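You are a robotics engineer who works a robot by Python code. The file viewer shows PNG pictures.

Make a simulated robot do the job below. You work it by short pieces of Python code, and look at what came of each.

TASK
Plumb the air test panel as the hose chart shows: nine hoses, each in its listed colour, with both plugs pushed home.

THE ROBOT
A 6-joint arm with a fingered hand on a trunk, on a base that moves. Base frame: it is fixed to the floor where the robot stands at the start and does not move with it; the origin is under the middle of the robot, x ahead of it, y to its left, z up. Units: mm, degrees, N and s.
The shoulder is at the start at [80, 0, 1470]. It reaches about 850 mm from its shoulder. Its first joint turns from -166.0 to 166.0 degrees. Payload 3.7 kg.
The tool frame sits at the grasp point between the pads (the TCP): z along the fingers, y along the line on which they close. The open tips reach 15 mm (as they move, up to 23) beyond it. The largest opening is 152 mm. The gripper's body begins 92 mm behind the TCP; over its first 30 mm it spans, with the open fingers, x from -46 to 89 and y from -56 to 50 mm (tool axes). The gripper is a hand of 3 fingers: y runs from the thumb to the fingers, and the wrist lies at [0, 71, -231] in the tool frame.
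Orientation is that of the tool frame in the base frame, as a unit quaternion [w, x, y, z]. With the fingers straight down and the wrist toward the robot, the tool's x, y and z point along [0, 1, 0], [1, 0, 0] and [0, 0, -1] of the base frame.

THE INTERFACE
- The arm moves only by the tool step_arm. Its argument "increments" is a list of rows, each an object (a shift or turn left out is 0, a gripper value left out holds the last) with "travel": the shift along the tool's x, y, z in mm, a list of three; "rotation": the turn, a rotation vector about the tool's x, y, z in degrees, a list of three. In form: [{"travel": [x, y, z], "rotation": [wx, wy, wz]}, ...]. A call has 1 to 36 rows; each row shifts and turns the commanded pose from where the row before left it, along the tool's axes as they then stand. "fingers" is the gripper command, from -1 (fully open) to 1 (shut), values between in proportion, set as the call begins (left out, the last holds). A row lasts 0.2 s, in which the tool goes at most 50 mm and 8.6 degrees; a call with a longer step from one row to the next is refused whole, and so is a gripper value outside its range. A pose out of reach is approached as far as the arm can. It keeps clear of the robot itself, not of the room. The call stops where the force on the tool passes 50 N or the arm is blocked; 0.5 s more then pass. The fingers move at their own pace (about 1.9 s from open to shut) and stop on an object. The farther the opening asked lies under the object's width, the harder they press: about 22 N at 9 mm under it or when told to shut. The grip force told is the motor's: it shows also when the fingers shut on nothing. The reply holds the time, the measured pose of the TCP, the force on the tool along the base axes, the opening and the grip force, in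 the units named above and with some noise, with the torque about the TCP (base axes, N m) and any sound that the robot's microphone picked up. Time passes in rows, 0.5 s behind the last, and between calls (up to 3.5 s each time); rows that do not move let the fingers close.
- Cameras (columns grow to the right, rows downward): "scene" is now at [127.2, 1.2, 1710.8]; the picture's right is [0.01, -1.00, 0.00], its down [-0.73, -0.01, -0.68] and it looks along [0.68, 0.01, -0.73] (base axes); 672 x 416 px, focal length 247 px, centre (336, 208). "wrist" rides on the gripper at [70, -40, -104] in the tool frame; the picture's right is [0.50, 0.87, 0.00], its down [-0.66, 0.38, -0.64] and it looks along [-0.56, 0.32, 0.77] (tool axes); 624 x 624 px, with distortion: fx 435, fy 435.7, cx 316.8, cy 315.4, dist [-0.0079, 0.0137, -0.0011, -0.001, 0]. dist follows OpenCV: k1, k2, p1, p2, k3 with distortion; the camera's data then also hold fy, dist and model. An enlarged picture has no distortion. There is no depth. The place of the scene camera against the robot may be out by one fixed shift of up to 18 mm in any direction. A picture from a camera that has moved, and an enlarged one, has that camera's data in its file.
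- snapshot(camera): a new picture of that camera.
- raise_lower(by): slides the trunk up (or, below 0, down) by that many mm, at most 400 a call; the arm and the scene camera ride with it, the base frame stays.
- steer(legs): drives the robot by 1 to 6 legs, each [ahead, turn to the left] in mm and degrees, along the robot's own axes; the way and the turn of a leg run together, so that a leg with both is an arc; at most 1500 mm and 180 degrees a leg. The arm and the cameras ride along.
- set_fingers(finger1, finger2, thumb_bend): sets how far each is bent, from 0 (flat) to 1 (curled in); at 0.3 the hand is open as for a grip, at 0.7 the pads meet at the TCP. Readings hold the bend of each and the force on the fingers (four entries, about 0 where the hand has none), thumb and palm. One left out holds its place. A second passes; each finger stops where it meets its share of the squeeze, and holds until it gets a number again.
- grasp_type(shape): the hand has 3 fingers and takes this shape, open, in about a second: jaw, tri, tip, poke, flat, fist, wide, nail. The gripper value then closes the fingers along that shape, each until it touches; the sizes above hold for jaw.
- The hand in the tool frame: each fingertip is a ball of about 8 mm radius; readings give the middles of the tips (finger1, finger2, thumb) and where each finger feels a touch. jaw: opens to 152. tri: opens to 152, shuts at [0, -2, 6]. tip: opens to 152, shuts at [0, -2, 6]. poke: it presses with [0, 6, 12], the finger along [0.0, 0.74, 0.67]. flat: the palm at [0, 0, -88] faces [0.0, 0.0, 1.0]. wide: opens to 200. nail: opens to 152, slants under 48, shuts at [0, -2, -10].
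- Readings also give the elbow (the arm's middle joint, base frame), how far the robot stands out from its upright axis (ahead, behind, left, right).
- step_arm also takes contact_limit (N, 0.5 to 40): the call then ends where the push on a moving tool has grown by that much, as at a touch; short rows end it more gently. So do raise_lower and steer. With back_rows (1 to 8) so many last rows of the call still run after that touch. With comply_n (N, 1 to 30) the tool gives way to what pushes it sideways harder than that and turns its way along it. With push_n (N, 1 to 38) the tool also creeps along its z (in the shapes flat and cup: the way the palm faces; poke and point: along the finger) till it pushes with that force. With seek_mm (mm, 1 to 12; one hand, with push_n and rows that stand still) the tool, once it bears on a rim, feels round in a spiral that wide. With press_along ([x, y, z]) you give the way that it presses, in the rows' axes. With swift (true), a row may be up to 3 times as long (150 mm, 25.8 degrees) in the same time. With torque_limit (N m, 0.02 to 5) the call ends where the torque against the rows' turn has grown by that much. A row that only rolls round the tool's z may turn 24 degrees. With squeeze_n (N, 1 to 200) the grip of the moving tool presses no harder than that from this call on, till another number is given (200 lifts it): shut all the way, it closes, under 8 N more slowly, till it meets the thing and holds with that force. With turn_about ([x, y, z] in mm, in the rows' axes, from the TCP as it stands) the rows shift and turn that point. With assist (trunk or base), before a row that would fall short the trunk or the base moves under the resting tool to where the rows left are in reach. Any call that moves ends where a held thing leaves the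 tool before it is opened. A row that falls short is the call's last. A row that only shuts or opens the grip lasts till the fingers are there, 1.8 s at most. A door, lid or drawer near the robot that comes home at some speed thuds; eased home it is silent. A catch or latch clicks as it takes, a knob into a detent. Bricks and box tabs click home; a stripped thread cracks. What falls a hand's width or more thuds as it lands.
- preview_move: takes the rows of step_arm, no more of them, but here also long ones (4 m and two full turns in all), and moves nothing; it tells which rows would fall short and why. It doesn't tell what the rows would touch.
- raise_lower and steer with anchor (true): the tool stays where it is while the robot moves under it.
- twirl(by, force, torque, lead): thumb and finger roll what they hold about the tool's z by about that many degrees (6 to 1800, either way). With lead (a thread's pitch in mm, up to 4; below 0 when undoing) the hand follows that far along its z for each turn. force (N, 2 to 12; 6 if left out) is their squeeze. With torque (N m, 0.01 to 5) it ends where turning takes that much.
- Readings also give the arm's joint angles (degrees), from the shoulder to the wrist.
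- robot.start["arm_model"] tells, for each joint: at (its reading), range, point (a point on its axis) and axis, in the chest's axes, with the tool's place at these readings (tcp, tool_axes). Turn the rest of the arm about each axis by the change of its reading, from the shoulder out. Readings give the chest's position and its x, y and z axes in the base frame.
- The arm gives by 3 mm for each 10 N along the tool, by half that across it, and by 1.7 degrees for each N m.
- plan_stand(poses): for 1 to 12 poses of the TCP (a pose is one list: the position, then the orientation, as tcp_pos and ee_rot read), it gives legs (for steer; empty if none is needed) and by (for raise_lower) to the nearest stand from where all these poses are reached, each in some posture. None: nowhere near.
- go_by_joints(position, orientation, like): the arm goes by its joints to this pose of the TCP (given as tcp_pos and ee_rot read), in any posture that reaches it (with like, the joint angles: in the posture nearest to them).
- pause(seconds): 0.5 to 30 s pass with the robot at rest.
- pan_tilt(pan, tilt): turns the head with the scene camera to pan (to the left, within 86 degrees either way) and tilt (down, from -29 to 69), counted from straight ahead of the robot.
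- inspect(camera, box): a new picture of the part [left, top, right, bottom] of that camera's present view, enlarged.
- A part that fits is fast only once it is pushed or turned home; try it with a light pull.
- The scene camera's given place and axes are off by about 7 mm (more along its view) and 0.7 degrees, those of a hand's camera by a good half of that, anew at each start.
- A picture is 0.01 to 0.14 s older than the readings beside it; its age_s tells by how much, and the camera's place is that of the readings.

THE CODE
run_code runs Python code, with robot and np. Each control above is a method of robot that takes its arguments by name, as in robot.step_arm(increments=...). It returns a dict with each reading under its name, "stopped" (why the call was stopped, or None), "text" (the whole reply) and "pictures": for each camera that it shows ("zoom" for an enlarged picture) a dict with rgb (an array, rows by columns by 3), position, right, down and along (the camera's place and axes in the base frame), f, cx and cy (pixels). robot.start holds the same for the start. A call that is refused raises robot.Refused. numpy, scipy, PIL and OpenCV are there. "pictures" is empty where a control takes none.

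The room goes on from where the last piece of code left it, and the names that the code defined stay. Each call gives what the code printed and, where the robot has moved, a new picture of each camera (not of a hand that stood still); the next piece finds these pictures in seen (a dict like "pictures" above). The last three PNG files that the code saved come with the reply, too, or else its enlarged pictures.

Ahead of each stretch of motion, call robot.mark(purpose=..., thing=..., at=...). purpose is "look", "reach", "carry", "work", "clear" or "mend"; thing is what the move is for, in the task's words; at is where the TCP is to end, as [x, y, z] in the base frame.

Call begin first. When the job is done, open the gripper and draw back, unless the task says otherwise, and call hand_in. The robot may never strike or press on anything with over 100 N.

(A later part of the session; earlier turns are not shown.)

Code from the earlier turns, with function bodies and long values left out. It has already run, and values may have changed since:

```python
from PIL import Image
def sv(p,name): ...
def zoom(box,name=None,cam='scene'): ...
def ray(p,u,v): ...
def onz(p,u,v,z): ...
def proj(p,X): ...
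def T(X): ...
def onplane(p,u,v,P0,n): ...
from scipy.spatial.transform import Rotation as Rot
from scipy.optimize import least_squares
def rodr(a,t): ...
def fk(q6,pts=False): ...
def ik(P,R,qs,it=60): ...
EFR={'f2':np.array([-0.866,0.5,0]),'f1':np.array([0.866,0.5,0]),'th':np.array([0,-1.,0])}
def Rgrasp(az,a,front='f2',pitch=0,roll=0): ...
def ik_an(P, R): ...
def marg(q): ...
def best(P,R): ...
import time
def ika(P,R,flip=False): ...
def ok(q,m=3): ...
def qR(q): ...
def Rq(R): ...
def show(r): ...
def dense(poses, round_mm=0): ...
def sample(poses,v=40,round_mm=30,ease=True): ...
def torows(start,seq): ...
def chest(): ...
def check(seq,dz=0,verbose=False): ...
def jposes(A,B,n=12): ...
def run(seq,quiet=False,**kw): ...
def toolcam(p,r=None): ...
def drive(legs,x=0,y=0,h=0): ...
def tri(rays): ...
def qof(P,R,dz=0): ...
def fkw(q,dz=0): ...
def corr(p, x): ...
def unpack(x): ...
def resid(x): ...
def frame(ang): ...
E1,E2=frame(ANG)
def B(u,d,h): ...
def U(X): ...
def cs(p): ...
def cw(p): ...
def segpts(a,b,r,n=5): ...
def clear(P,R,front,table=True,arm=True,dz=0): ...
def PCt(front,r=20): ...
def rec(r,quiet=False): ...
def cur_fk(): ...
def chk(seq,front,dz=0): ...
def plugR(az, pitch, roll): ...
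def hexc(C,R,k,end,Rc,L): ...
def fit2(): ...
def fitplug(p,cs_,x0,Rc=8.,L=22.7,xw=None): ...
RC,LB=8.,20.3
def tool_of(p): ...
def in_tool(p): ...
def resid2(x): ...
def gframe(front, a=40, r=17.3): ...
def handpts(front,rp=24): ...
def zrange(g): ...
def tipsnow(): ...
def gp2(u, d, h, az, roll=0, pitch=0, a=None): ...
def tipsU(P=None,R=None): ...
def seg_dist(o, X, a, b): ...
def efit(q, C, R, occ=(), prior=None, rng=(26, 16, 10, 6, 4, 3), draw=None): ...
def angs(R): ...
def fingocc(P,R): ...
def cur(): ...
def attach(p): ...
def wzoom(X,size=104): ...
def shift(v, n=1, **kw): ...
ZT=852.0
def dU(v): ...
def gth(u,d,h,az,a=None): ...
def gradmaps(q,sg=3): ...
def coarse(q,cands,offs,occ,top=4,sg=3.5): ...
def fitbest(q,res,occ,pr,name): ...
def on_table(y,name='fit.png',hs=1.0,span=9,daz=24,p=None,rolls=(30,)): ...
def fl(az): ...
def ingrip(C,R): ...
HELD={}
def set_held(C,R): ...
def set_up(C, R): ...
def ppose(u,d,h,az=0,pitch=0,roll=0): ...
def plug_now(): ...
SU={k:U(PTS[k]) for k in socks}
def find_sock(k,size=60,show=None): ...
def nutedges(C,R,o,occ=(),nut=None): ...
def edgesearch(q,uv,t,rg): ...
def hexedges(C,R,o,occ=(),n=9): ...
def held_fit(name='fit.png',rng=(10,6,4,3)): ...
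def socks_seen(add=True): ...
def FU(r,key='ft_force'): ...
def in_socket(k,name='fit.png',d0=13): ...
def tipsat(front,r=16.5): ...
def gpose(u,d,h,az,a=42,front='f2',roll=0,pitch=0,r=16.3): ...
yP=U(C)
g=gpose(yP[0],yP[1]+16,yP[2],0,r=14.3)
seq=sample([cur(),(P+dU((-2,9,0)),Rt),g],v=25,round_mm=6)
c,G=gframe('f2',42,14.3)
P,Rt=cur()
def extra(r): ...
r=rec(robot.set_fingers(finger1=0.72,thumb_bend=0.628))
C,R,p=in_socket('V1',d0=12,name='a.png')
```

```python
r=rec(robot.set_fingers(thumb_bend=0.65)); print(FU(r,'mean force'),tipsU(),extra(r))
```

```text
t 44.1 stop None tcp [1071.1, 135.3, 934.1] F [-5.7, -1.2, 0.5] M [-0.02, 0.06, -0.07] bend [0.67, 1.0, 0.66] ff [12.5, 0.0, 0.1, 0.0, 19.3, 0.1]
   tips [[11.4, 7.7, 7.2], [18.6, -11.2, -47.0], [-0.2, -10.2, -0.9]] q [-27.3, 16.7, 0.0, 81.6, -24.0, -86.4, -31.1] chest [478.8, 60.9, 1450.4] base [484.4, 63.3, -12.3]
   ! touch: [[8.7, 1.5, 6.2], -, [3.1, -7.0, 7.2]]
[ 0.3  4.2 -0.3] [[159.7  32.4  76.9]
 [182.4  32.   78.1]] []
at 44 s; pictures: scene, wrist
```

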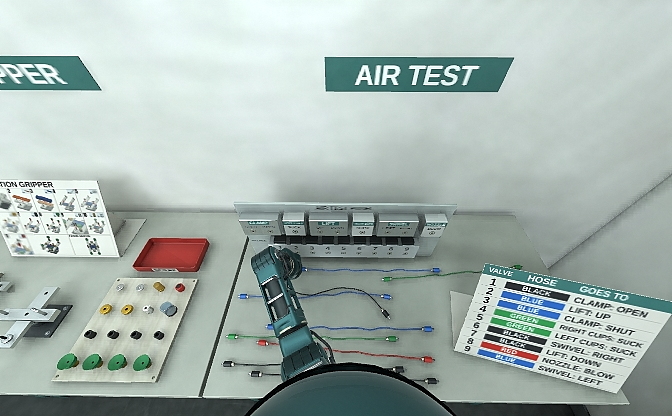

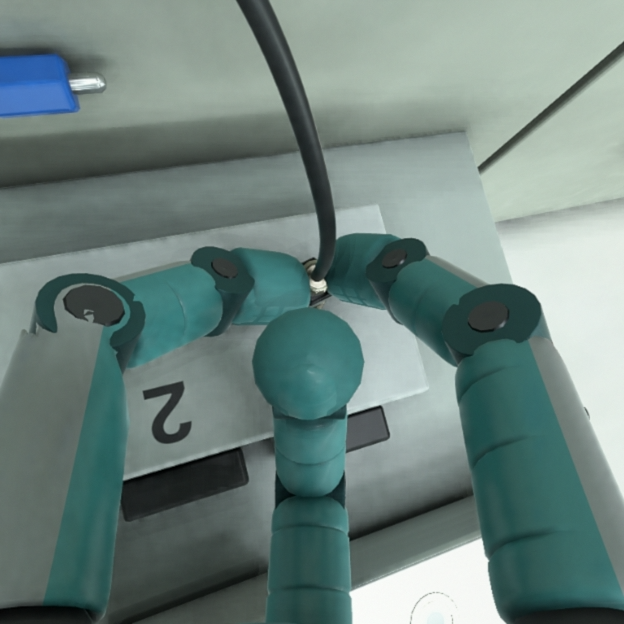

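```python
robot.mark(purpose='work',thing='press black plug home in valve 1',at=[float(x) for x in cur()[0]+E2*4])
r=shift((0,-12,0),10,contact_limit=16); print(FU(r),tipsU(),extra(r))
p=wzoom(B(170,14,76.5)); sv(p,'a.png')
```

```text
t 46.6 stop None tcp [1076.6, 133.3, 935.2] F [-18.1, -0.2, 1.4] M [0.0, 0.21, -0.1] bend [0.66, 1.0, 0.66] ff [13.0, 0.1, 0.1, 0.0, 22.1, 0.0]
   tips [[12.5, 6.9, 8.3], [18.6, -11.2, -47.0], [-0.1, -11.4, 0.4]] q [-26.8, 18.3, 0.0, 79.3, -23.7, -86.2, -31.6] chest [474.9, 60.7, 1449.2] base [484.4, 63.3, -12.3]
   ! touch: [[10.1, 2.7, 7.1], -, [2.2, -7.6, 8.4]]
   ! heard: snap
[ 4.2 17.6  1.4] [[159.8  27.8  75.2]
 [183.3  26.6  76.5]] []
at 47 s; pictures: scene, wrist, a.png
```

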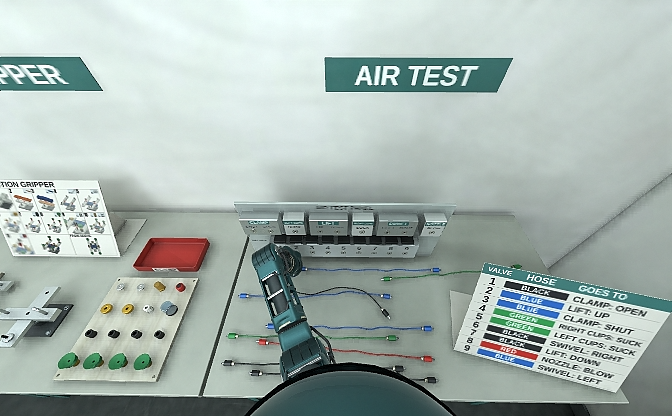

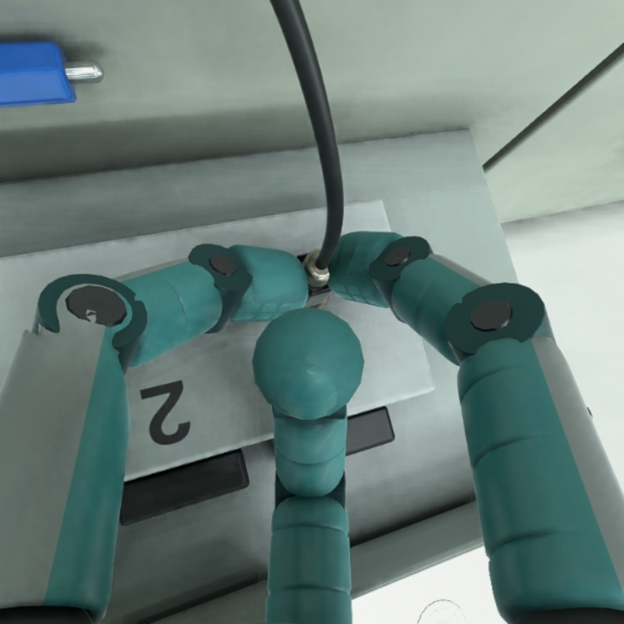

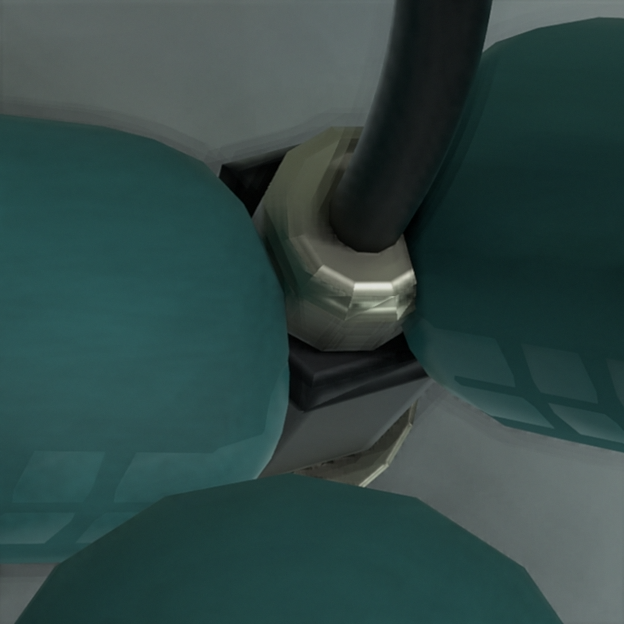

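```python
robot.mark(purpose='work',thing='light pull on black plug in valve 1',at=[float(x) for x in cur()[0]-E2*2])
P,R=cur(); w=R.T@dU((0.8,11.5,0))/4
r=rec(robot.step_arm(increments=[{'travel':[float(x) for x in w]}]*4+[{}]*2)); print(FU(r),FU(r,'mean force'),tipsU(),r.get('heard'))
```

```text
t 47.9 stop None tcp [1074.1, 132.9, 936.4] F [-2.2, -2.8, 0.1] M [-0.03, 0.04, -0.08] bend [0.66, 1.0, 0.67] ff [10.4, 0.0, 0.0, 0.0, 13.9, 0.0]
   tips [[12.5, 6.9, 8.3], [18.6, -11.2, -47.0], [0.2, -9.2, -0.3]] q [-27.2, 17.0, 0.0, 81.4, -24.1, -86.2, -30.9] chest [478.5, 59.9, 1450.0] base [484.6, 63.3, -12.3]
   ! touch: [[10.7, 1.8, 8.1], -, [1.8, -7.4, 8.9]]
[3.2 1.5 0.1] [2.8 1.3 0.8] [[160.6  29.5  77. ]
 [182.4  28.7  79.7]] None
at 48 s; pictures: scene, wrist
```

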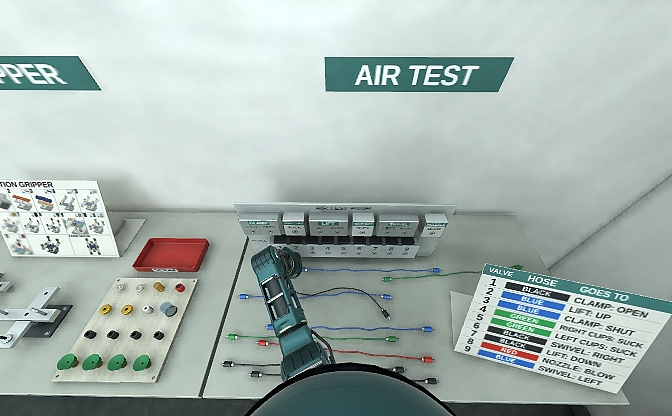

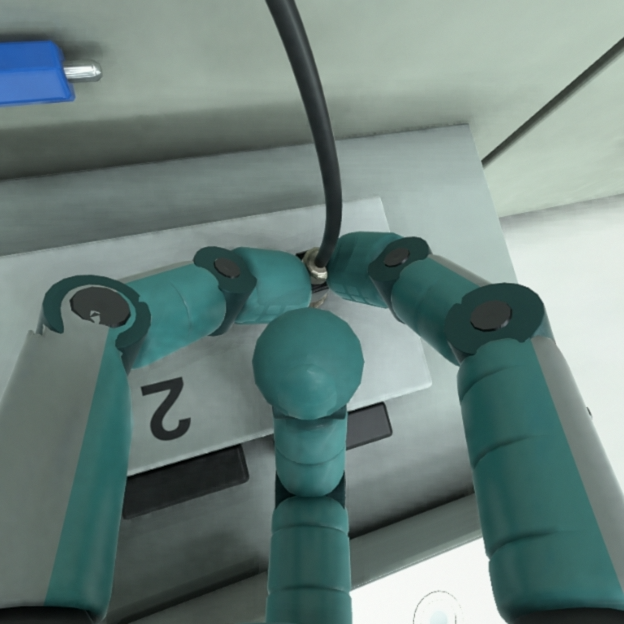

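```python
P,R=cur(); w=R.T@dU((0.6,4.5,0))/2
r=rec(robot.step_arm(increments=[{'travel':[float(x) for x in w]}]*2+[{}]*2)); print(FU(r,'mean force'),tipsU(),r.get('heard'))
robot.mark(purpose='clear',thing='black plug in valve 1',at=[float(x) for x in cur()[0]])
r=rec(robot.set_fingers(finger1=0.62,thumb_bend=0.59)); print(FU(r,'mean force'),tipsU())
C,R,p=in_socket('V1',d0=10,name='a.png')
p=zoom([215,200,465,390],'s.png')
```

```text
t 49.2 stop None tcp [1072.2, 138.2, 935.8] F [0.3, 2.7, 1.0] M [0.01, 0.0, -0.03] bend [0.71, 1.0, 0.63] ff [3.0, 0.0, 0.1, 0.0, 0.5, 0.0]
   tips [[4.8, 3.7, 3.8], [18.6, -11.2, -47.0], [0.3, -16.0, 0.3]] q [-27.5, 16.4, 0.0, 82.4, -24.0, -86.2, -31.0] chest [480.7, 61.6, 1449.1] base [484.4, 63.3, -12.2]
   ! touch: [[4.8, -2.7, 6.3], -, [3.0, -11.4, 4.9]]
[ 0.6 -2.7  0.3] [[164.   29.3  81.7]
 [183.4  31.6  75.3]] None
t 50.4 stop None tcp [1070.6, 135.3, 936.4] F [0.5, -0.3, -0.4] M [-0.03, 0.03, 0.01] bend [0.62, 1.0, 0.6] ff [0.0, 0.0, 0.0, 0.1, 0.0, 0.0]
   tips [[20.9, 11.7, 6.9], [18.6, -11.2, -47.0], [0.4, -22.0, 0.3]] q [-27.4, 16.3, 0.0, 82.4, -24.0, -86.3, -31.1] chest [479.7, 60.1, 1449.0] base [484.5, 63.3, -12.3]
[-0.4 -0.3  0.7] [[152.   39.4  76.1]
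 [191.4  34.   71.4]]
in socket [171.5  12.5  75.5] [ 3.4  1.8 -2.8] inl 0.91 sc 0.73 pin at face [ 1.2  0.  -0.4]
at 50 s; pictures: scene, wrist, a.png, s.png
```

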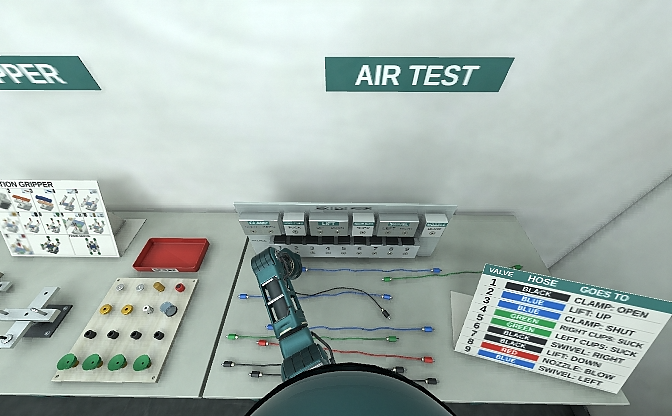

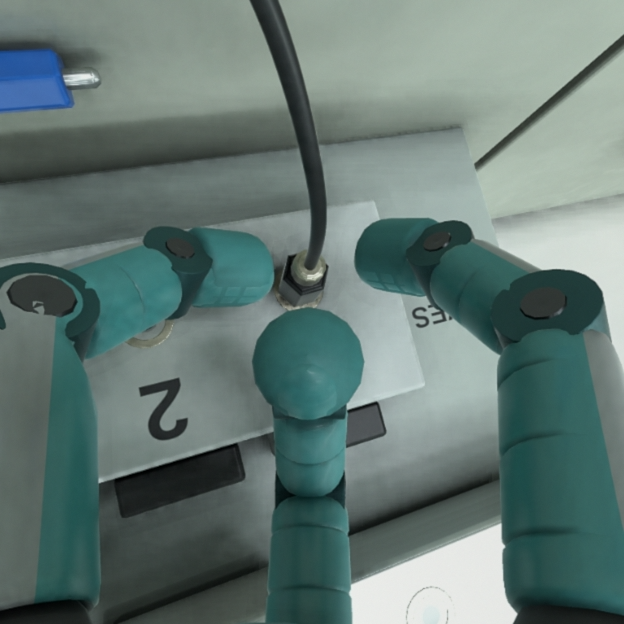

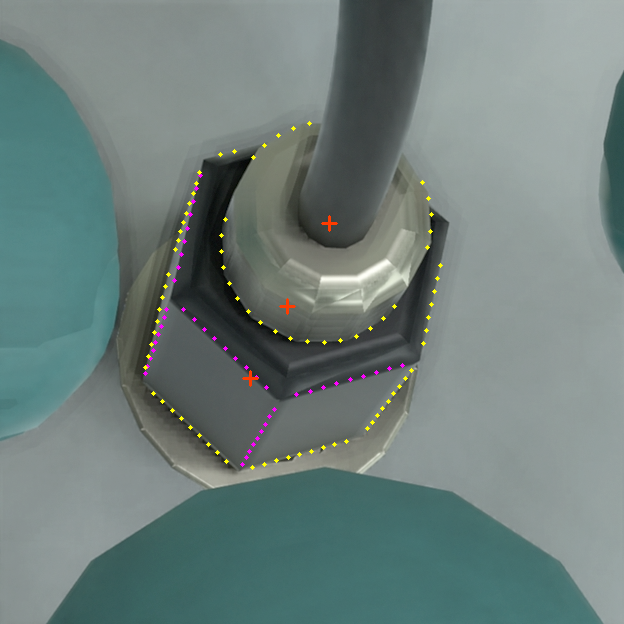

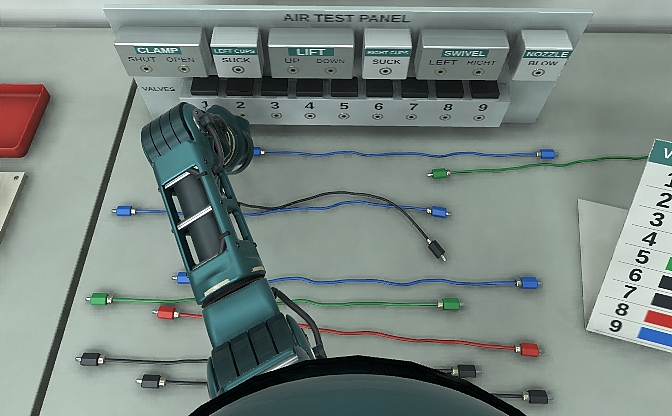

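```python
def sc_plug(p,tip,rear):
    q=cs(p); a=U(onz(q,*tip,ZT+8));b=U(onz(q,*rear,ZT+8)); f=(a-b)/np.linalg.norm(a-b)
    c=(a+b)/2-f*1.1; return np.array([c[0],c[1],np.degrees(np.arctan2(-f[0],-f[1]))])
print('AR',sc_plug(p,(445,261),(428,238)))
def reachmap(u,d,a,dzs=(28,0,-40,-100,-160)):
    s=''
    for az in range(-180,181,15):
        g=gpose(u,d,10.5,az,a=a); good=[dz for dz in dzs if ok(qof(*g,dz),2)]
        s+=' %4s'%(('T' if good[0]==28 else good[0]) if good else '.')
    return s
print(' '*14+''.join(' %4d'%az for az in range(-180,181,15)))
for u,d in ((530,200),(540,130),(540,260),(650,230),(550,340),(640,370),(730,40),(660,80),(553,65),(400,200),(240,50)):
    for a in (33,42): print('%4d %4d a=%d'%(u,d,a),reachmap(u,d,a))
```

```text
AR [ 527.4  185.3 -147.1]
               -180 -165 -150 -135 -120 -105  -90  -75  -60  -45  -30  -15    0   15   30   45   60   75   90  105  120  135  150  165  180
 530  200 a=33     T    T    T    T    T    T    T    T    T    T    T    T    T    T    T    T    T -100    T    T    T    T    T    T    T
 530  200 a=42     0    T    T    T    T    T    T    T    T    T    T    T    T    T    T    T    0 -160    T    T    0    0  -40    0    0
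 540  130 a=33   -40    0    0    T    T    T    T    T    T    T    T    T    T    T    T    T    T  -40    .    0  -40  -40  -40  -40  -40
 540  130 a=42  -100    .  -40    0    T    T    T    T    T    T    T    T    T    T    T    T    0 -100  -40 -100 -100 -160 -160    . -100
 540  260 a=33     T    T    T    T    T    T    T    T    T    T    T    T    T    T    T    T    0    .    T    T    T    T    T    T    T
 540  260 a=42     T    T    T    T    T    T    T    T    T    T    T    T    T    T    T    T -100    .    T    T    T    T    T    T    T
 650  230 a=33     T    T    T    T    T    T    T    T    T    T    T    T    T    T    T    T -160    T    0    0    0    0    0    0    T
 650  230 a=42   -40    0    T    T    T    T    T    T    T    T    T    T    T    T    T  -40 -160  -40  -40 -100 -100 -100 -100  -40  -40
 550  340 a=33     T    T    T    T    T    T    T    T    T    T    T    T    T    T    T    0    .    T    T    T    T    T    T    T    T
 550  340 a=42     T    T    T    T    T    T    T    T    T    T    T    T    T    T    T -100    .    T    T    T    T    T    T    T    T
 640  370 a=33     T    T    T    T    T    T    T    T    T    T    T    T    T    T    T    .    T    T    T    T    T    T    T    T    T
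 640  370 a=42     T    T    T    T    T    T    T    T    T    T    T    T    T    T  -40    .    T    T    T    T    T    T    T    T    T
 730   40 a=33     .    .    .    . -160 -100 -100  -40  -40  -40  -40  -40 -100 -100 -160    .    .    .    .    .    .    .    .    .    .
 730   40 a=42     .    .    .    .    . -160 -100  -40    0    0    0  -40  -40 -100 -160    .    .    .    .    .    .    .    .    .    .
 660   80 a=33     .    .    . -100  -40    0    T    T    T    T    T    T    T    0  -40 -100 -100    .    .    .    .    .    .    .    .
 660   80 a=42     .    .    .    . -100  -40    T    T    T    T    T    T    T    T  -40 -100 -160    .    .    .    .    .    .    .    .
 553   65 a=33  -160    . -100  -40  -40    T    T    T    T    T    T    T    T    T    T    T    0 -100    . -160 -160 -160    .    . -160
 553   65 a=42     .    .    . -100  -40    0    T    T    T    T    T    T    T    T    T    0  -40 -160    .    .    .    .    .    .    .
 400  200 a=33     T    T    T    T    T    T    T    T    T    T    T    T    T    T    T    T    T    T    0    .    T    T    T    T    T
 400  200 a=42     T    T    T    T    T    T    T    T    T    T    T    T    T    T    T    T    T    T -100    T    T    T    T    T    T
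 240   50 a=33     .    . -160 -160 -100 -100  -40    0    T    T    T    T    T    T    T    T    T    T    0  -40 -160    . -160 -160    .
 240   50 a=42     .    .    .    .    .    . -100  -40    0    T    T    T    T    T    T    T    T    T    0 -100    .    .    .    .    .
at 50 s; pictures: none, as the robot has not moved
```

```python
A0=36; RG=14.5; AXG=12.3
def tipsat(front,r=RG):
    return EFR['f1']*r+[0,0,8.5],np.array([0,-r,0.2])
def gpose(u,d,h,az,a=None,front='f2',roll=0,pitch=0,r=RG):
    c,G=gframe(front,a or A0,r); R=plugR(az,pitch,roll)@G.T
    return B(u,d,h)-R@c,R
def ingrip(C,R):
    P,Rt=cur(); c,G=gframe('f2',A0,RG); Cg=G.T@(Rt.T@(C-P)-c); Rg=G.T@Rt.T@R
    a=Rot.from_matrix(Rg).as_euler('ZYX',degrees=True)
    tl=[R.T@(P+Rt@t-C) for t in tipsnow()]
    print('in grip: centre',Cg,'yaw %.1f pitch %.1f roll %.1f'%(a[0],-a[1],a[2]),' tips along axis',[round(float(t[0]),1) for t in tl],'radial',[round(float(np.hypot(t[1],t[2])),1) for t in tl])
BOX=[((130,-37,48),(650,2,130)),((140,-37,130),(640,-3,152)),((65,-37,182),(704,2,262)),((46,-47,0),(730,-35,292))]
HP={'f2':handpts('f2',20)}
def grasp_pose(y,back=0,up=0,daz=0,side=0):
    f,l=fl(y[2]); t=np.array([y[0],y[1],10.6+up])-f*(AXG+back)+l*side; return gpose(*t,y[2]+daz)
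yAR=np.array([527.4,185.3,-147.1])
for g,nm in ((grasp_pose(yAR),'AR'),(grasp_pose(yAR,10,35),'hover'),(gpose(152,24.8,202,0),'OPEN'),(gpose(152,75,202,0),'preOPEN'),(gpose(97,24.8,202,0),'SHUT'),(gpose(97,75,202,0),'preSHUT'),(gpose(225,24.8,76,0),'V2')):
    print(nm,clear(*g,'f2'),qof(*g),qof(*g,28))
print(tipsU(*grasp_pose(yAR)))
for d in (30,40,50):
  print(d,[(az,round(clear(*grasp_pose([245,d,az]),'f2',arm=False)[0][0],1)) for az in (40,50,60,70,80)],[(az,round(clear(*grasp_pose([725,d,az]),'f2',arm=False)[0][0],1)) for az in (-50,-60,-70,-80,-90)])
P,Rt=cur()
way=[cur(),(P+dU((0,35,35)),Rt),gpose(360,190,130,-70),grasp_pose(yAR,10,35)]
seq=sample(way,v=42,round_mm=30); chk(seq,'f2')
```

```text
AR ((np.float64(38.608065731894044), 98), np.float64(-0.07194201242964482)) [  10.1   23.6   59.4    1.6 -106.2   79.4] [ 10.1  25.9  49.1   1.6 -98.2  79.2]
hover ((np.float64(30.371279240452182), 98), np.float64(34.928057987570355)) [   9.2   23.7   66.9    2.1 -113.8   80.7] [   9.2   24.8   58.9    2.  -106.9   80.4]
OPEN ((np.float64(5.8000844610117035), 8), np.float64(191.32805798757022)) [ -28.7   28.1   94.3  -24.8 -114.2  -40.9] [ -28.7   26.3   90.9  -24.  -109.4  -38.6]
preOPEN ((np.float64(55.613760337895584), 8), np.float64(191.32805798757022)) [ -32.3   21.7  105.5  -26.6 -119.8  -40.3] [ -32.3   19.6  102.2  -25.3 -114.9  -37.6]
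SHUT ((np.float64(5.8000844610117035), 8), np.float64(191.32805798757022)) [ -34.7   32.7   85.8  -25.1 -112.9  -34. ] [ -34.7   31.2   82.3  -24.3 -108.2  -31.8]
preSHUT ((np.float64(55.6137603378957), 8), np.float64(191.32805798757022)) [ -38.6   26.4   97.3  -26.8 -119.   -33.2] [ -38.6   24.5   93.9  -25.6 -114.3  -30.6]
V2 ((np.float64(8.104320875254658), 8), np.float64(65.32805798757045)) [-19.5  17.8  82.9 -21.3 -90.9 -40.3] [-19.5  17.8  76.8 -21.3 -85.3 -38.1]
[[534.3 158.5  10.9]
 [503.5 183.6   6.5]]
30 [(40, np.float64(6.7)), (50, np.float64(-5.3)), (60, np.float64(-18.0)), (70, np.float64(-28.4)), (80, np.float64(-41.6))] [(-50, np.float64(-12.1)), (-60, np.float64(0.4)), (-70, np.float64(12.6)), (-80, np.float64(5.8)), (-90, np.float64(-8.5))]
40 [(40, np.float64(16.7)), (50, np.float64(4.7)), (60, np.float64(-8.0)), (70, np.float64(-22.4)), (80, np.float64(-34.8))] [(-50, np.float64(-12.1)), (-60, np.float64(-1.1)), (-70, np.float64(9.3)), (-80, np.float64(15.1)), (-90, np.float64(1.5))]
50 [(40, np.float64(26.7)), (50, np.float64(14.7)), (60, np.float64(2.0)), (70, np.float64(-13.9)), (80, np.float64(-28.1))] [(-50, np.float64(-12.1)), (-60, np.float64(-2.7)), (-70, np.float64(6.0)), (-80, np.float64(14.6)), (-90, np.float64(11.5))]
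rows 23 margin -19.3 qmin [ -31.    2.   67.  -27. -134.  -32.] qmax [  9.  24. 116.   2. -90.  81.] maxstep 9.0
clear panel 30.4 (pt 98) table 34.9
at 50 s; pictures: none, as the robot has not moved
```

```python
def jpath(ws,n=10):
    out=[ws[0]]
    for a,b in zip(ws[:-1],ws[1:]): out+=jposes(a,b,n)[1:]
    return out
def maxj(seq):
    qs=np.array([qof(*cur())]+[qof(*s_) for s_ in seq]); return np.abs(np.diff(qs,axis=0)).max()
robot.mark(purpose='clear',thing='black plug in valve 1',at=[float(x) for x in cur()[0]+[0,0,28]])
r=rec(robot.raise_lower(by=28))
P,Rt=cur(); hv=grasp_pose(yAR,10,35)
way=[cur()]+jposes((P+dU((10,35,12)),Rt),hv)
seq=sample(way,v=42,round_mm=20); print([U(s_[0]).round().tolist() for s_ in seq[::3]])
if chk(seq,'f2'):
    robot.mark(purpose='reach',thing='black hose, free plug',at=[float(x) for x in hv[0]])
    r=run(seq); C,R,p=on_table(yAR,span=8,daz=15,rolls=(20,30,40))
```

```text
t 51.4 stop None tcp [1070.7, 135.0, 963.4] F [0.3, -0.3, 0.6] M [-0.04, -0.02, 0.05] bend [0.62, 1.0, 0.6] ff [0.0, 0.0, 0.1, 0.0, 0.0, 0.0]
   tips [[20.9, 11.7, 6.9], [18.6, -11.2, -47.0], [-0.6, -20.9, 0.3]] q [-27.4, 16.3, 0.0, 82.4, -24.0, -86.3, -31.1] chest [479.6, 60.2, 1477.4] base [484.5, 63.3, -12.2]
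[[178.0, 45.0, 117.0], [226.0, 44.0, 113.0], [284.0, 31.0, 98.0], [344.0, 32.0, 83.0], [402.0, 50.0, 69.0], [452.0, 81.0, 59.0], [491.0, 123.0, 53.0], [514.0, 165.0, 53.0]]
rows 23 margin 8.2 qmin [ -28.   11.   59.  -24. -107.  -32.] qmax [  9.  25.  93.   2. -89.  80.] maxstep 5.6
clear panel 9.8 (pt 13) table 33.6
t 56.3 stop None tcp [857.9, -166.8, 904.2] F [-0.4, 0.4, 0.2] M [0.01, -0.01, 0.01] bend [0.62, 1.0, 0.6] ff [0.0, 0.1, 0.1, 0.1, 0.0, 0.0]
   tips [[20.9, 11.7, 6.9], [18.6, -11.2, -47.0], [-0.6, -20.9, 0.3]] q [9.1, 24.9, 0.0, 58.6, 2.1, -106.5, 80.6] chest [479.5, 60.0, 1477.4] base [484.5, 63.3, -12.2]
plug [527.1 188.4   8.4] [-143.    -0.3   30.5] inliers 0.93 score 0.78
at 56 s; pictures: scene, wrist, fit.png
```

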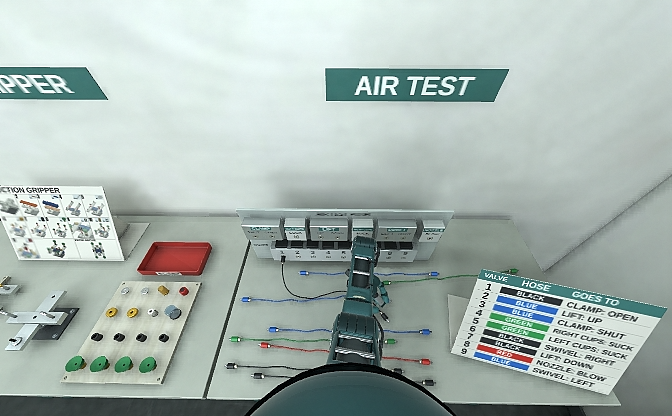

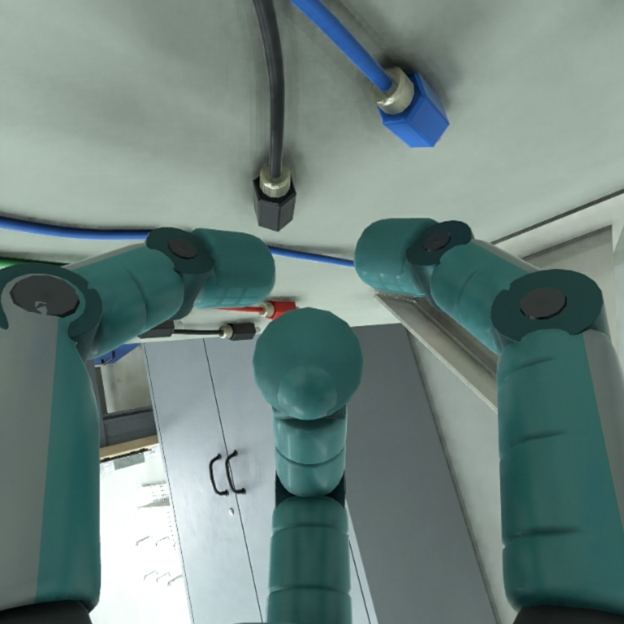

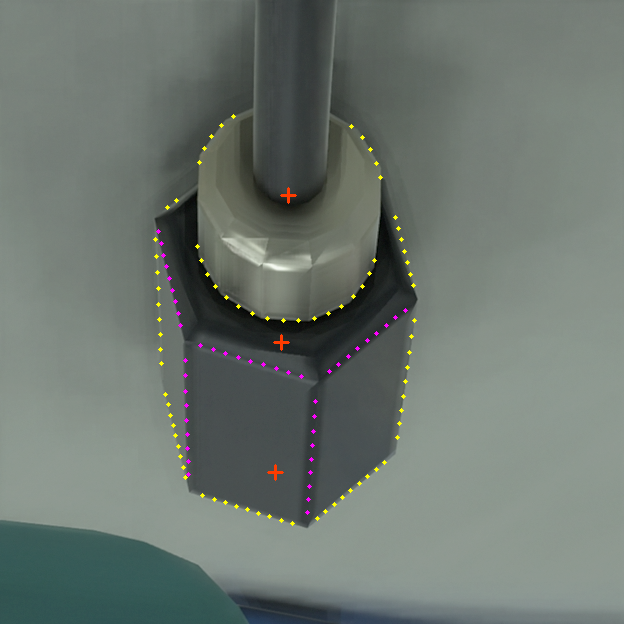

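```python
def yof(C,R): return np.r_[U(C)[:2],angs(R)[0]]
y=yof(C,R); g=grasp_pose(y,up=0.4); print(tipsU(*g))
seq=sample([cur(),grasp_pose(y,3,12,side=-1),g],v=20,round_mm=6)
robot.mark(purpose='reach',thing='black hose, free plug',at=[float(x) for x in g[0]])
r=run(seq); print(tipsU())
C,R,p=on_table(y,span=3,daz=6,hs=0.6); ingrip(C,R)
```

```text
[[532.1 161.2  11.3]
 [504.1 189.    7.9]]
t 57.6 stop None tcp [847.8, -171.5, 871.2] F [0.5, 0.2, -0.4] M [0.02, 0.02, -0.02] bend [0.62, 1.0, 0.6] ff [0.0, 0.0, 0.0, 0.0, 0.1, 0.0]
   tips [[20.9, 11.7, 6.9], [18.6, -11.2, -47.0], [-0.6, -20.9, 0.3]] q [9.5, 23.5, 0.0, 53.3, 0.2, -100.0, 75.8] chest [479.3, 60.0, 1477.4] base [484.5, 63.3, -12.2]
[[533.  160.2  11.8]
 [505.1 188.    8.3]]
plug [527.1 187.7   8.3] [-142.8   -0.1   30.8] inliers 0.92 score 0.80
in grip: centre [11.9 -0.9 -3.2] yaw 0.2 pitch -0.1 roll 30.8  tips along axis [-18.3, -13.0] radial [21.6, 17.8]
at 58 s; pictures: scene, wrist, fit.png
```

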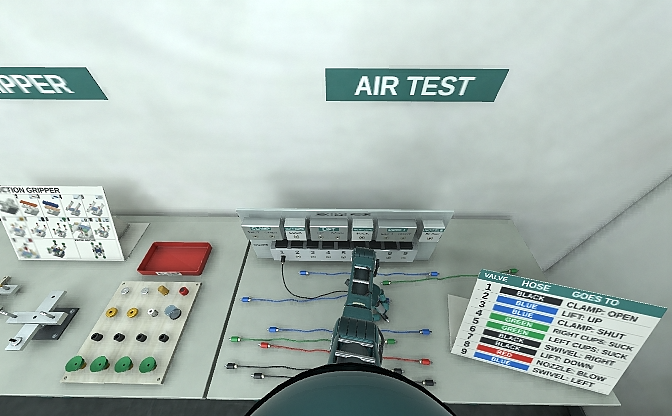

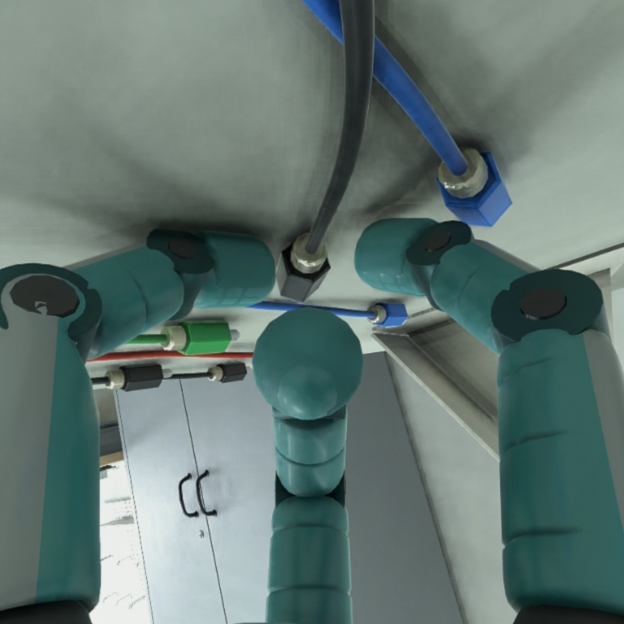

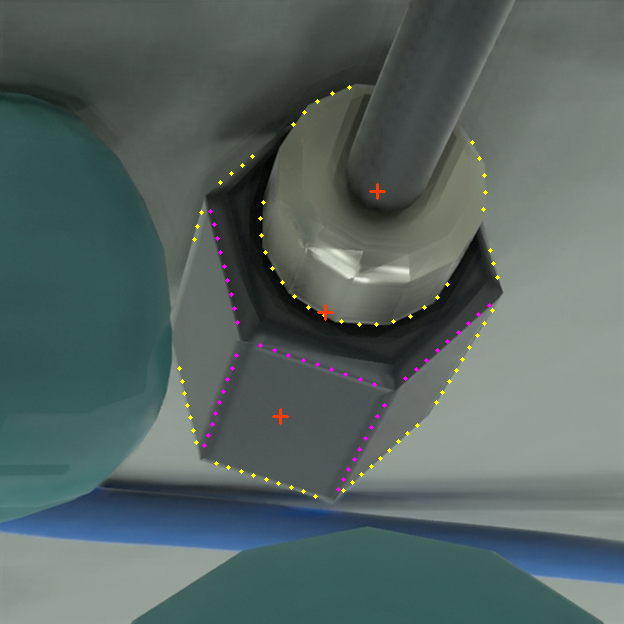

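```python
r=rec(robot.set_fingers(finger1=0.75,thumb_bend=0.635)); print(FU(r,'mean force'),tipsU())
def in_hand(C,R,name='fit.png',span=3,dang=(-8,-4,0,4,8),drol=(-20,-10,0,10,20),dep=4):
    p=wzoom(C-R[:,0]*3); q=cw(p); occ=fingocc(*cur())
    offs=np.array([R@np.array([a,b,c]) for a in np.arange(-dep,dep+.1,1.3) for b in np.arange(-span,span+.1,.5) for c in np.arange(-span,span+.1,.5)])
    res=coarse(q,[(C,R@Rot.from_euler('ZYX',[a,b,c],degrees=True).as_matrix()) for a in dang for b in dang for c in drol],offs,occ,top=5)
    C,R,inl,sc=fitbest(q,res,occ,None,name); print('held',U(C),angs(R),'inl %.2f sc %.2f'%(inl,sc)); ingrip(C,R); return C,R,inl
t0=time.time(); C,R,inl=in_hand(C,R); print(time.time()-t0)
```

```text
t 58.7 stop None tcp [847.9, -171.3, 871.2] F [-0.7, -0.1, 1.4] M [-0.01, -0.01, 0.01] bend [0.72, 1.0, 0.62] ff [9.2, 0.0, 0.0, 0.1, 9.5, 0.1]
   tips [[6.0, 2.8, 1.5], [18.6, -11.2, -47.0], [0.4, -17.5, 0.7]] q [9.5, 23.5, 0.0, 53.3, 0.2, -100.0, 75.8] chest [479.4, 60.0, 1477.4] base [484.5, 63.3, -12.2]
   ! touch: [[4.6, -1.6, 9.2], -, [0.1, -13.8, 8.1]]
[-0.   0.2 -0.1] [[524.1 175.1  17.1]
 [507.8 186.2   9.4]]
held [531.6 191.5   6.5] [-143.3  -10.8   36.3] inl 0.75 sc 0.29
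in grip: centre [17.8  0.4 -5. ] yaw -0.4 pitch -10.7 roll 36.3  tips along axis [-19.3, -18.7] radial [8.0, 15.9]
6.976946115493774
at 59 s; pictures: scene, wrist, fit.png
```

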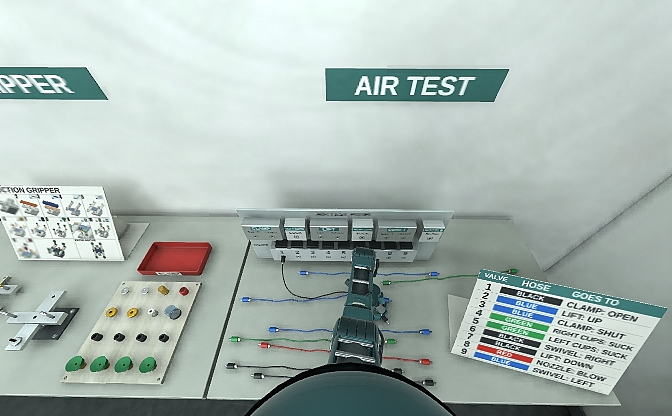

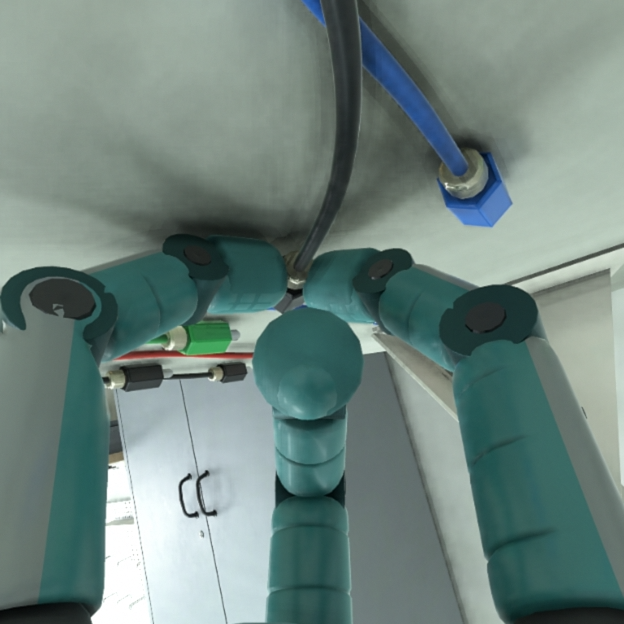

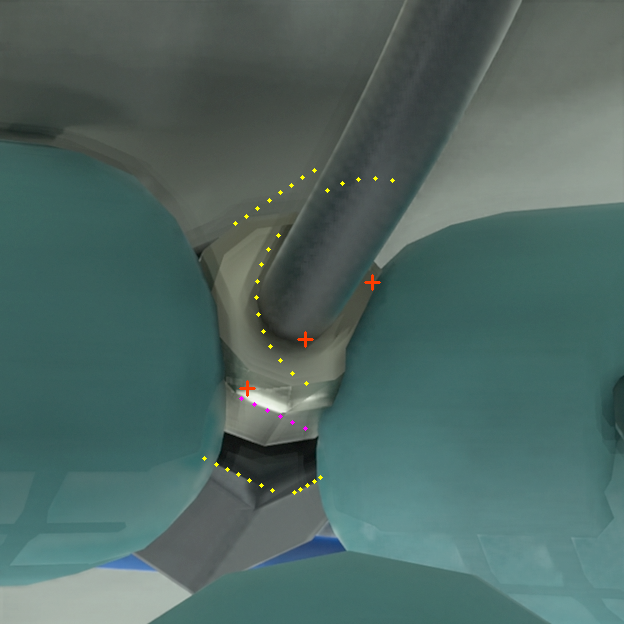

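```python
p=wzoom(B(527.1,187.7,8.3)-plugR(-142.8,0,30)[:,0]*3); q=cw(p); occ=fingocc(*cur())
P,Rt=cur(); mid=P+Rt@np.mean(tipsnow(),axis=0)
def res(y):
    C=B(*y[:3]);Rp=plugR(*y[3:6])
    e=[proj(q,hexc(C,Rp,k,s_,RC,LB))-[u,v] for k,s_,u,v in ((1,-1,256,507),(1,1,192,594),(2,1,137,552))]+[(proj(q,C-Rp[:,0]*18.3)-[300,303])/3]
    return np.r_[np.ravel(e),(Rp.T@(mid-C))[0]+15]
s=least_squares(res,[527,192,12,-145,0,40]); print(s.x,s.fun)
C,R,inl=efit(q,B(*s.x[:3]),plugR(*s.x[3:]),occ,None,rng=(8,5,3),draw='fit.png'); print(U(C),angs(R),inl); ingrip(C,R)
ps=zoom([355,280,411,325],'s.png')
```

```text
[ 539.3  204.1    7.7 -144.2    3.5   53.8] [ -0.7  -3.6  20.2  18.3 -18.9 -17.2  -0.7   6.3 -17.3]
[537.4 202.7   8.2] [-142.2    3.9   50. ] 0.7
in grip: centre [30.2 -1.7 -3.3] yaw 0.7 pitch 4.0 roll 50.0  tips along axis [-29.3, -31.0] radial [12.6, 13.6]
at 59 s; pictures: fit.png, s.png
```

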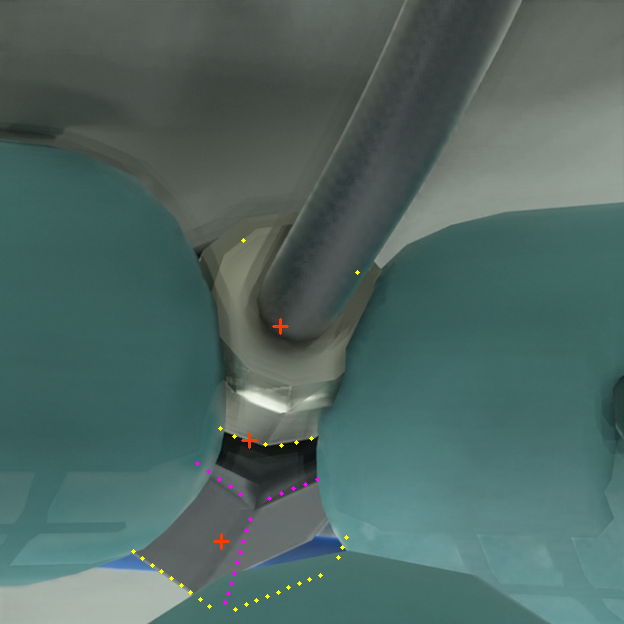

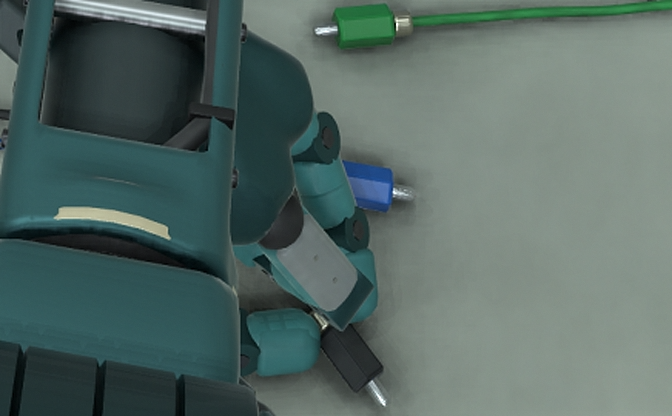

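```python
def notch_prior(ax=-15.3,s=1.0):
    P,Rt=cur(); mid=P+Rt@np.mean(tipsnow(),axis=0)
    def pr(C,R):
        m=R.T@(mid-C); return [(m[0]-ax)/s,m[1]/1.5,m[2]/2]
    return pr
def res(y):
    C=B(*y[:3]);Rp=plugR(*y[3:6])
    e=[proj(q,hexc(C,Rp,k,s_,RC,LB))-[u,v] for k,s_,u,v in ((1,-1,256,507),(1,1,192,594))]+[(proj(q,C-Rp[:,0]*18.3)-[300,303])/3]
    a,b=proj(q,hexc(C,Rp,1,1,RC,LB)),proj(q,hexc(C,Rp,2,1,RC,LB)); d_=(b-a)/np.linalg.norm(b-a); w=np.array([137,552])-a
    return np.r_[np.ravel(e),d_[0]*w[1]-d_[1]*w[0],3*np.array(notch_prior()(C,Rp))]
s=least_squares(res,[527,192,12,-145,0,40]); print(s.x,s.fun)
C,R,inl=efit(q,B(*s.x[:3]),plugR(*s.x[3:]),occ,notch_prior(),rng=(8,5,3),draw='fit.png'); print(U(C),angs(R),inl); ingrip(C,R)
print(proj(cs(ps),np.array([C+R[:,0]*x for x in(-15,0,20.5)])))
```

```text
[ 525.2  192.5   11.1 -145.2   -2.7   49.1] [-0.2 -0.4  0.4 -0.3  0.4  1.5  0.5  0.6  1.2  2.4]
[525.2 192.8  11. ] [-144.8   -2.8   46.2] 0.8214285714285714
in grip: centre [15.  -5.5 -0.5] yaw -1.9 pitch -2.8 roll 46.2  tips along axis [-15.3, -15.3] radial [10.7, 10.6]
[[318.8 320.5]
 [346.2 356.6]
 [384.3 407. ]]
at 59 s; pictures: fit.png
```

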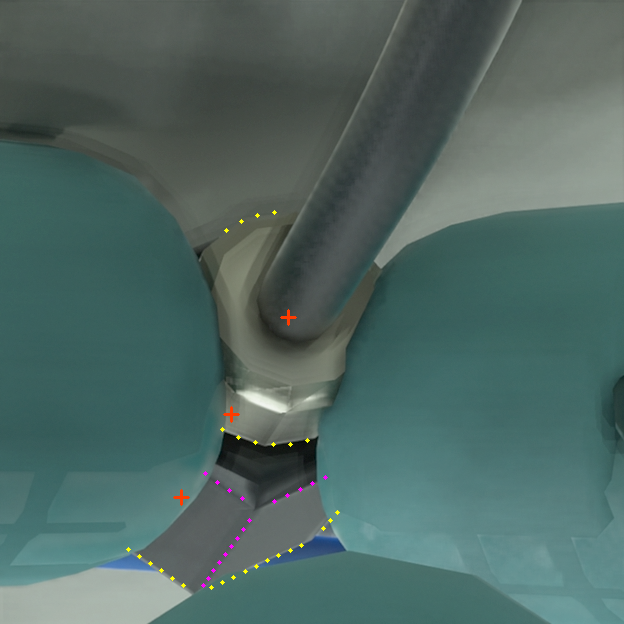

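```python
set_held(C,R); set_up(C,R)
def plugpath(seq,step=3):
    print([np.r_[U(P+R@HELD['c']),angs(R@HELD['R'])[:2]].round().astype(int).tolist() for P,R in seq[::step]])
for ro in (0,8,15): print(ro,qof(*ppose(152,58,202,roll=ro)),qof(*ppose(152,12,202,roll=ro)),clear(*ppose(152,12,202,roll=ro),'f2'))
way=[cur()]+jpath([ppose(527,195,45,-142),ppose(400,150,130,-65,roll=10),ppose(200,85,195,-5,roll=15),ppose(152,58,202,roll=10)])
seq=sample(way,v=34,round_mm=35); chk(seq,'f2'); plugpath(seq)
```

```text
0 [ -33.1   18.3  102.8  -26.2 -111.5  -37.8] [ -29.7   24.4   92.8  -24.9 -106.6  -38.9] ((np.float64(10.620720090717263), 8), np.float64(191.05343936276608))
8 [ -29.2   15.6  105.9  -17.8 -108.1  -36.1] [ -26.    21.9   95.9  -16.6 -103.8  -37.7] ((np.float64(10.316171583159033), 8), np.float64(189.3001994393635))
15 [ -25.6   13.4  107.7  -10.3 -104.5  -35. ] [ -22.7   19.9   97.7   -9.3 -100.7  -37. ] ((np.float64(10.21559717999753), 8), np.float64(187.78719286261435))
rows 27 margin 2.5 qmin [ -28.   -3.   57.  -21. -113.  -36.] qmax [   9.   23.  116.   -1. -104.   75.] maxstep 6.4
clear panel 45.8 (pt 98) table 13.9
[[526, 194, 24, -144, -2], [512, 175, 49, -128, -3], [486, 155, 62, -110, -4], [454, 144, 84, -92, -4], [418, 145, 113, -74, -2], [371, 132, 136, -56, -1], [310, 104, 152, -38, -3], [250, 89, 173, -20, -2], [181, 73, 197, -3, 0]]
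at 59 s; pictures: none, as the robot has not moved
```

```python
robot.mark(purpose='carry',thing='black hose plug to CLAMP OPEN',at=[float(x) for x in seq[-1][0]])
r=run(seq)
def in_hand(C=None,R=None,name='fit.png',span=2.5,dang=(-8,-4,0,4,8),drol=(-15,0,15),dep=1.3,prior=None):
    if C is None: C,R=plug_now()
    p=wzoom(C-R[:,0]*3); q=cw(p); occ=fingocc(*cur()); piv=C-R[:,0]*15
    offs=np.array([R@np.array([a,b,c]) for a in np.arange(-dep,dep+.1,1.3) for b in np.arange(-span,span+.1,.5) for c in np.arange(-span,span+.1,.5)])
    cands=[]
    for a in dang:
        for b in dang:
            for c in drol:
                R1=R@Rot.from_euler('ZYX',[a,b,c],degrees=True).as_matrix(); cands.append((piv+R1[:,0]*15,R1))
    res=coarse(q,cands,offs,occ,top=5)
    C,R,inl,sc=fitbest(q,res,occ,prior,name); print('held',U(C),angs(R),'inl %.2f sc %.2f'%(inl,sc)); ingrip(C,R); return C,R,inl
C,R,inl=in_hand(prior=notch_prior())
so=socks_seen()
```

```text
t 64.6 stop None tcp [1036.8, 167.2, 1061.9] F [-0.8, -0.9, 0.3] M [-0.06, 0.03, 0.03] bend [0.73, 1.0, 0.63] ff [10.7, 0.0, 0.1, 0.0, 9.8, 0.0]
   tips [[4.6, 2.2, 1.3], [18.6, -11.2, -47.0], [0.4, -17.5, 0.7]] q [-28.2, 14.9, 0.0, 106.6, -15.6, -107.1, -35.7] chest [478.8, 60.4, 1477.5] base [484.5, 63.3, -12.2]
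   ! touch: [[3.3, -1.9, 6.3], -, [-0.6, -12.9, 5.5]]
held [154.5  58.3 202.4] [-6.6 -3.8 42.2] inl 0.68 sc 0.29
in grip: centre [15.2 -8.1  0.3] yaw -9.1 pitch -5.4 roll 31.8  tips along axis [-16.2, -14.3] radial [9.7, 10.4]
at 65 s; pictures: scene, wrist, fit.png
```

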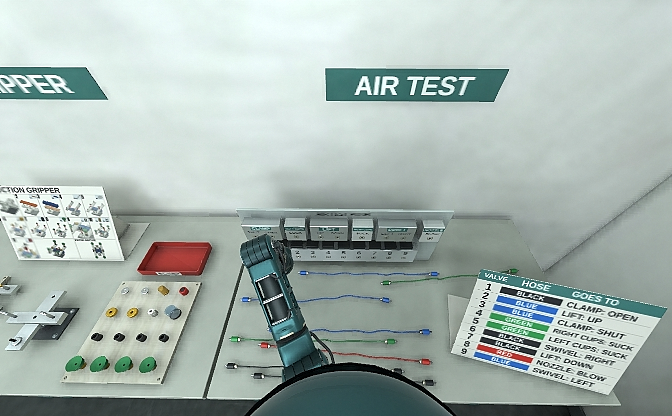

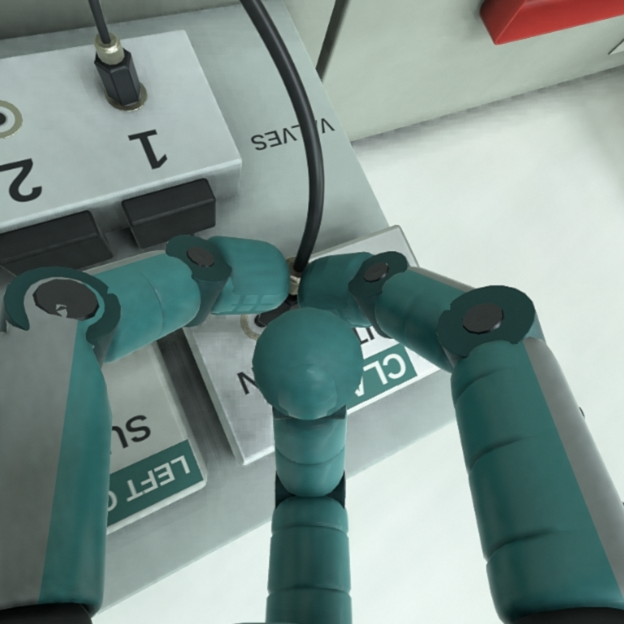

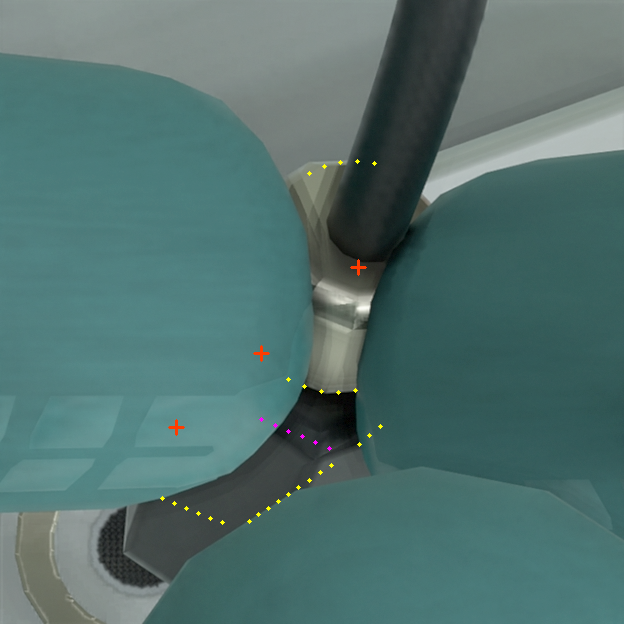

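```python
p=attach(zoom([225,250,329,354],cam='wrist')); I=(255*(p['rgb']/255.)**.6).astype(np.uint8); Image.fromarray(I).save('a.png'); Pg=p
ps=zoom([245,215,301,262],'s.png')
```

```text
at 65 s; pictures: a.png, s.png
```

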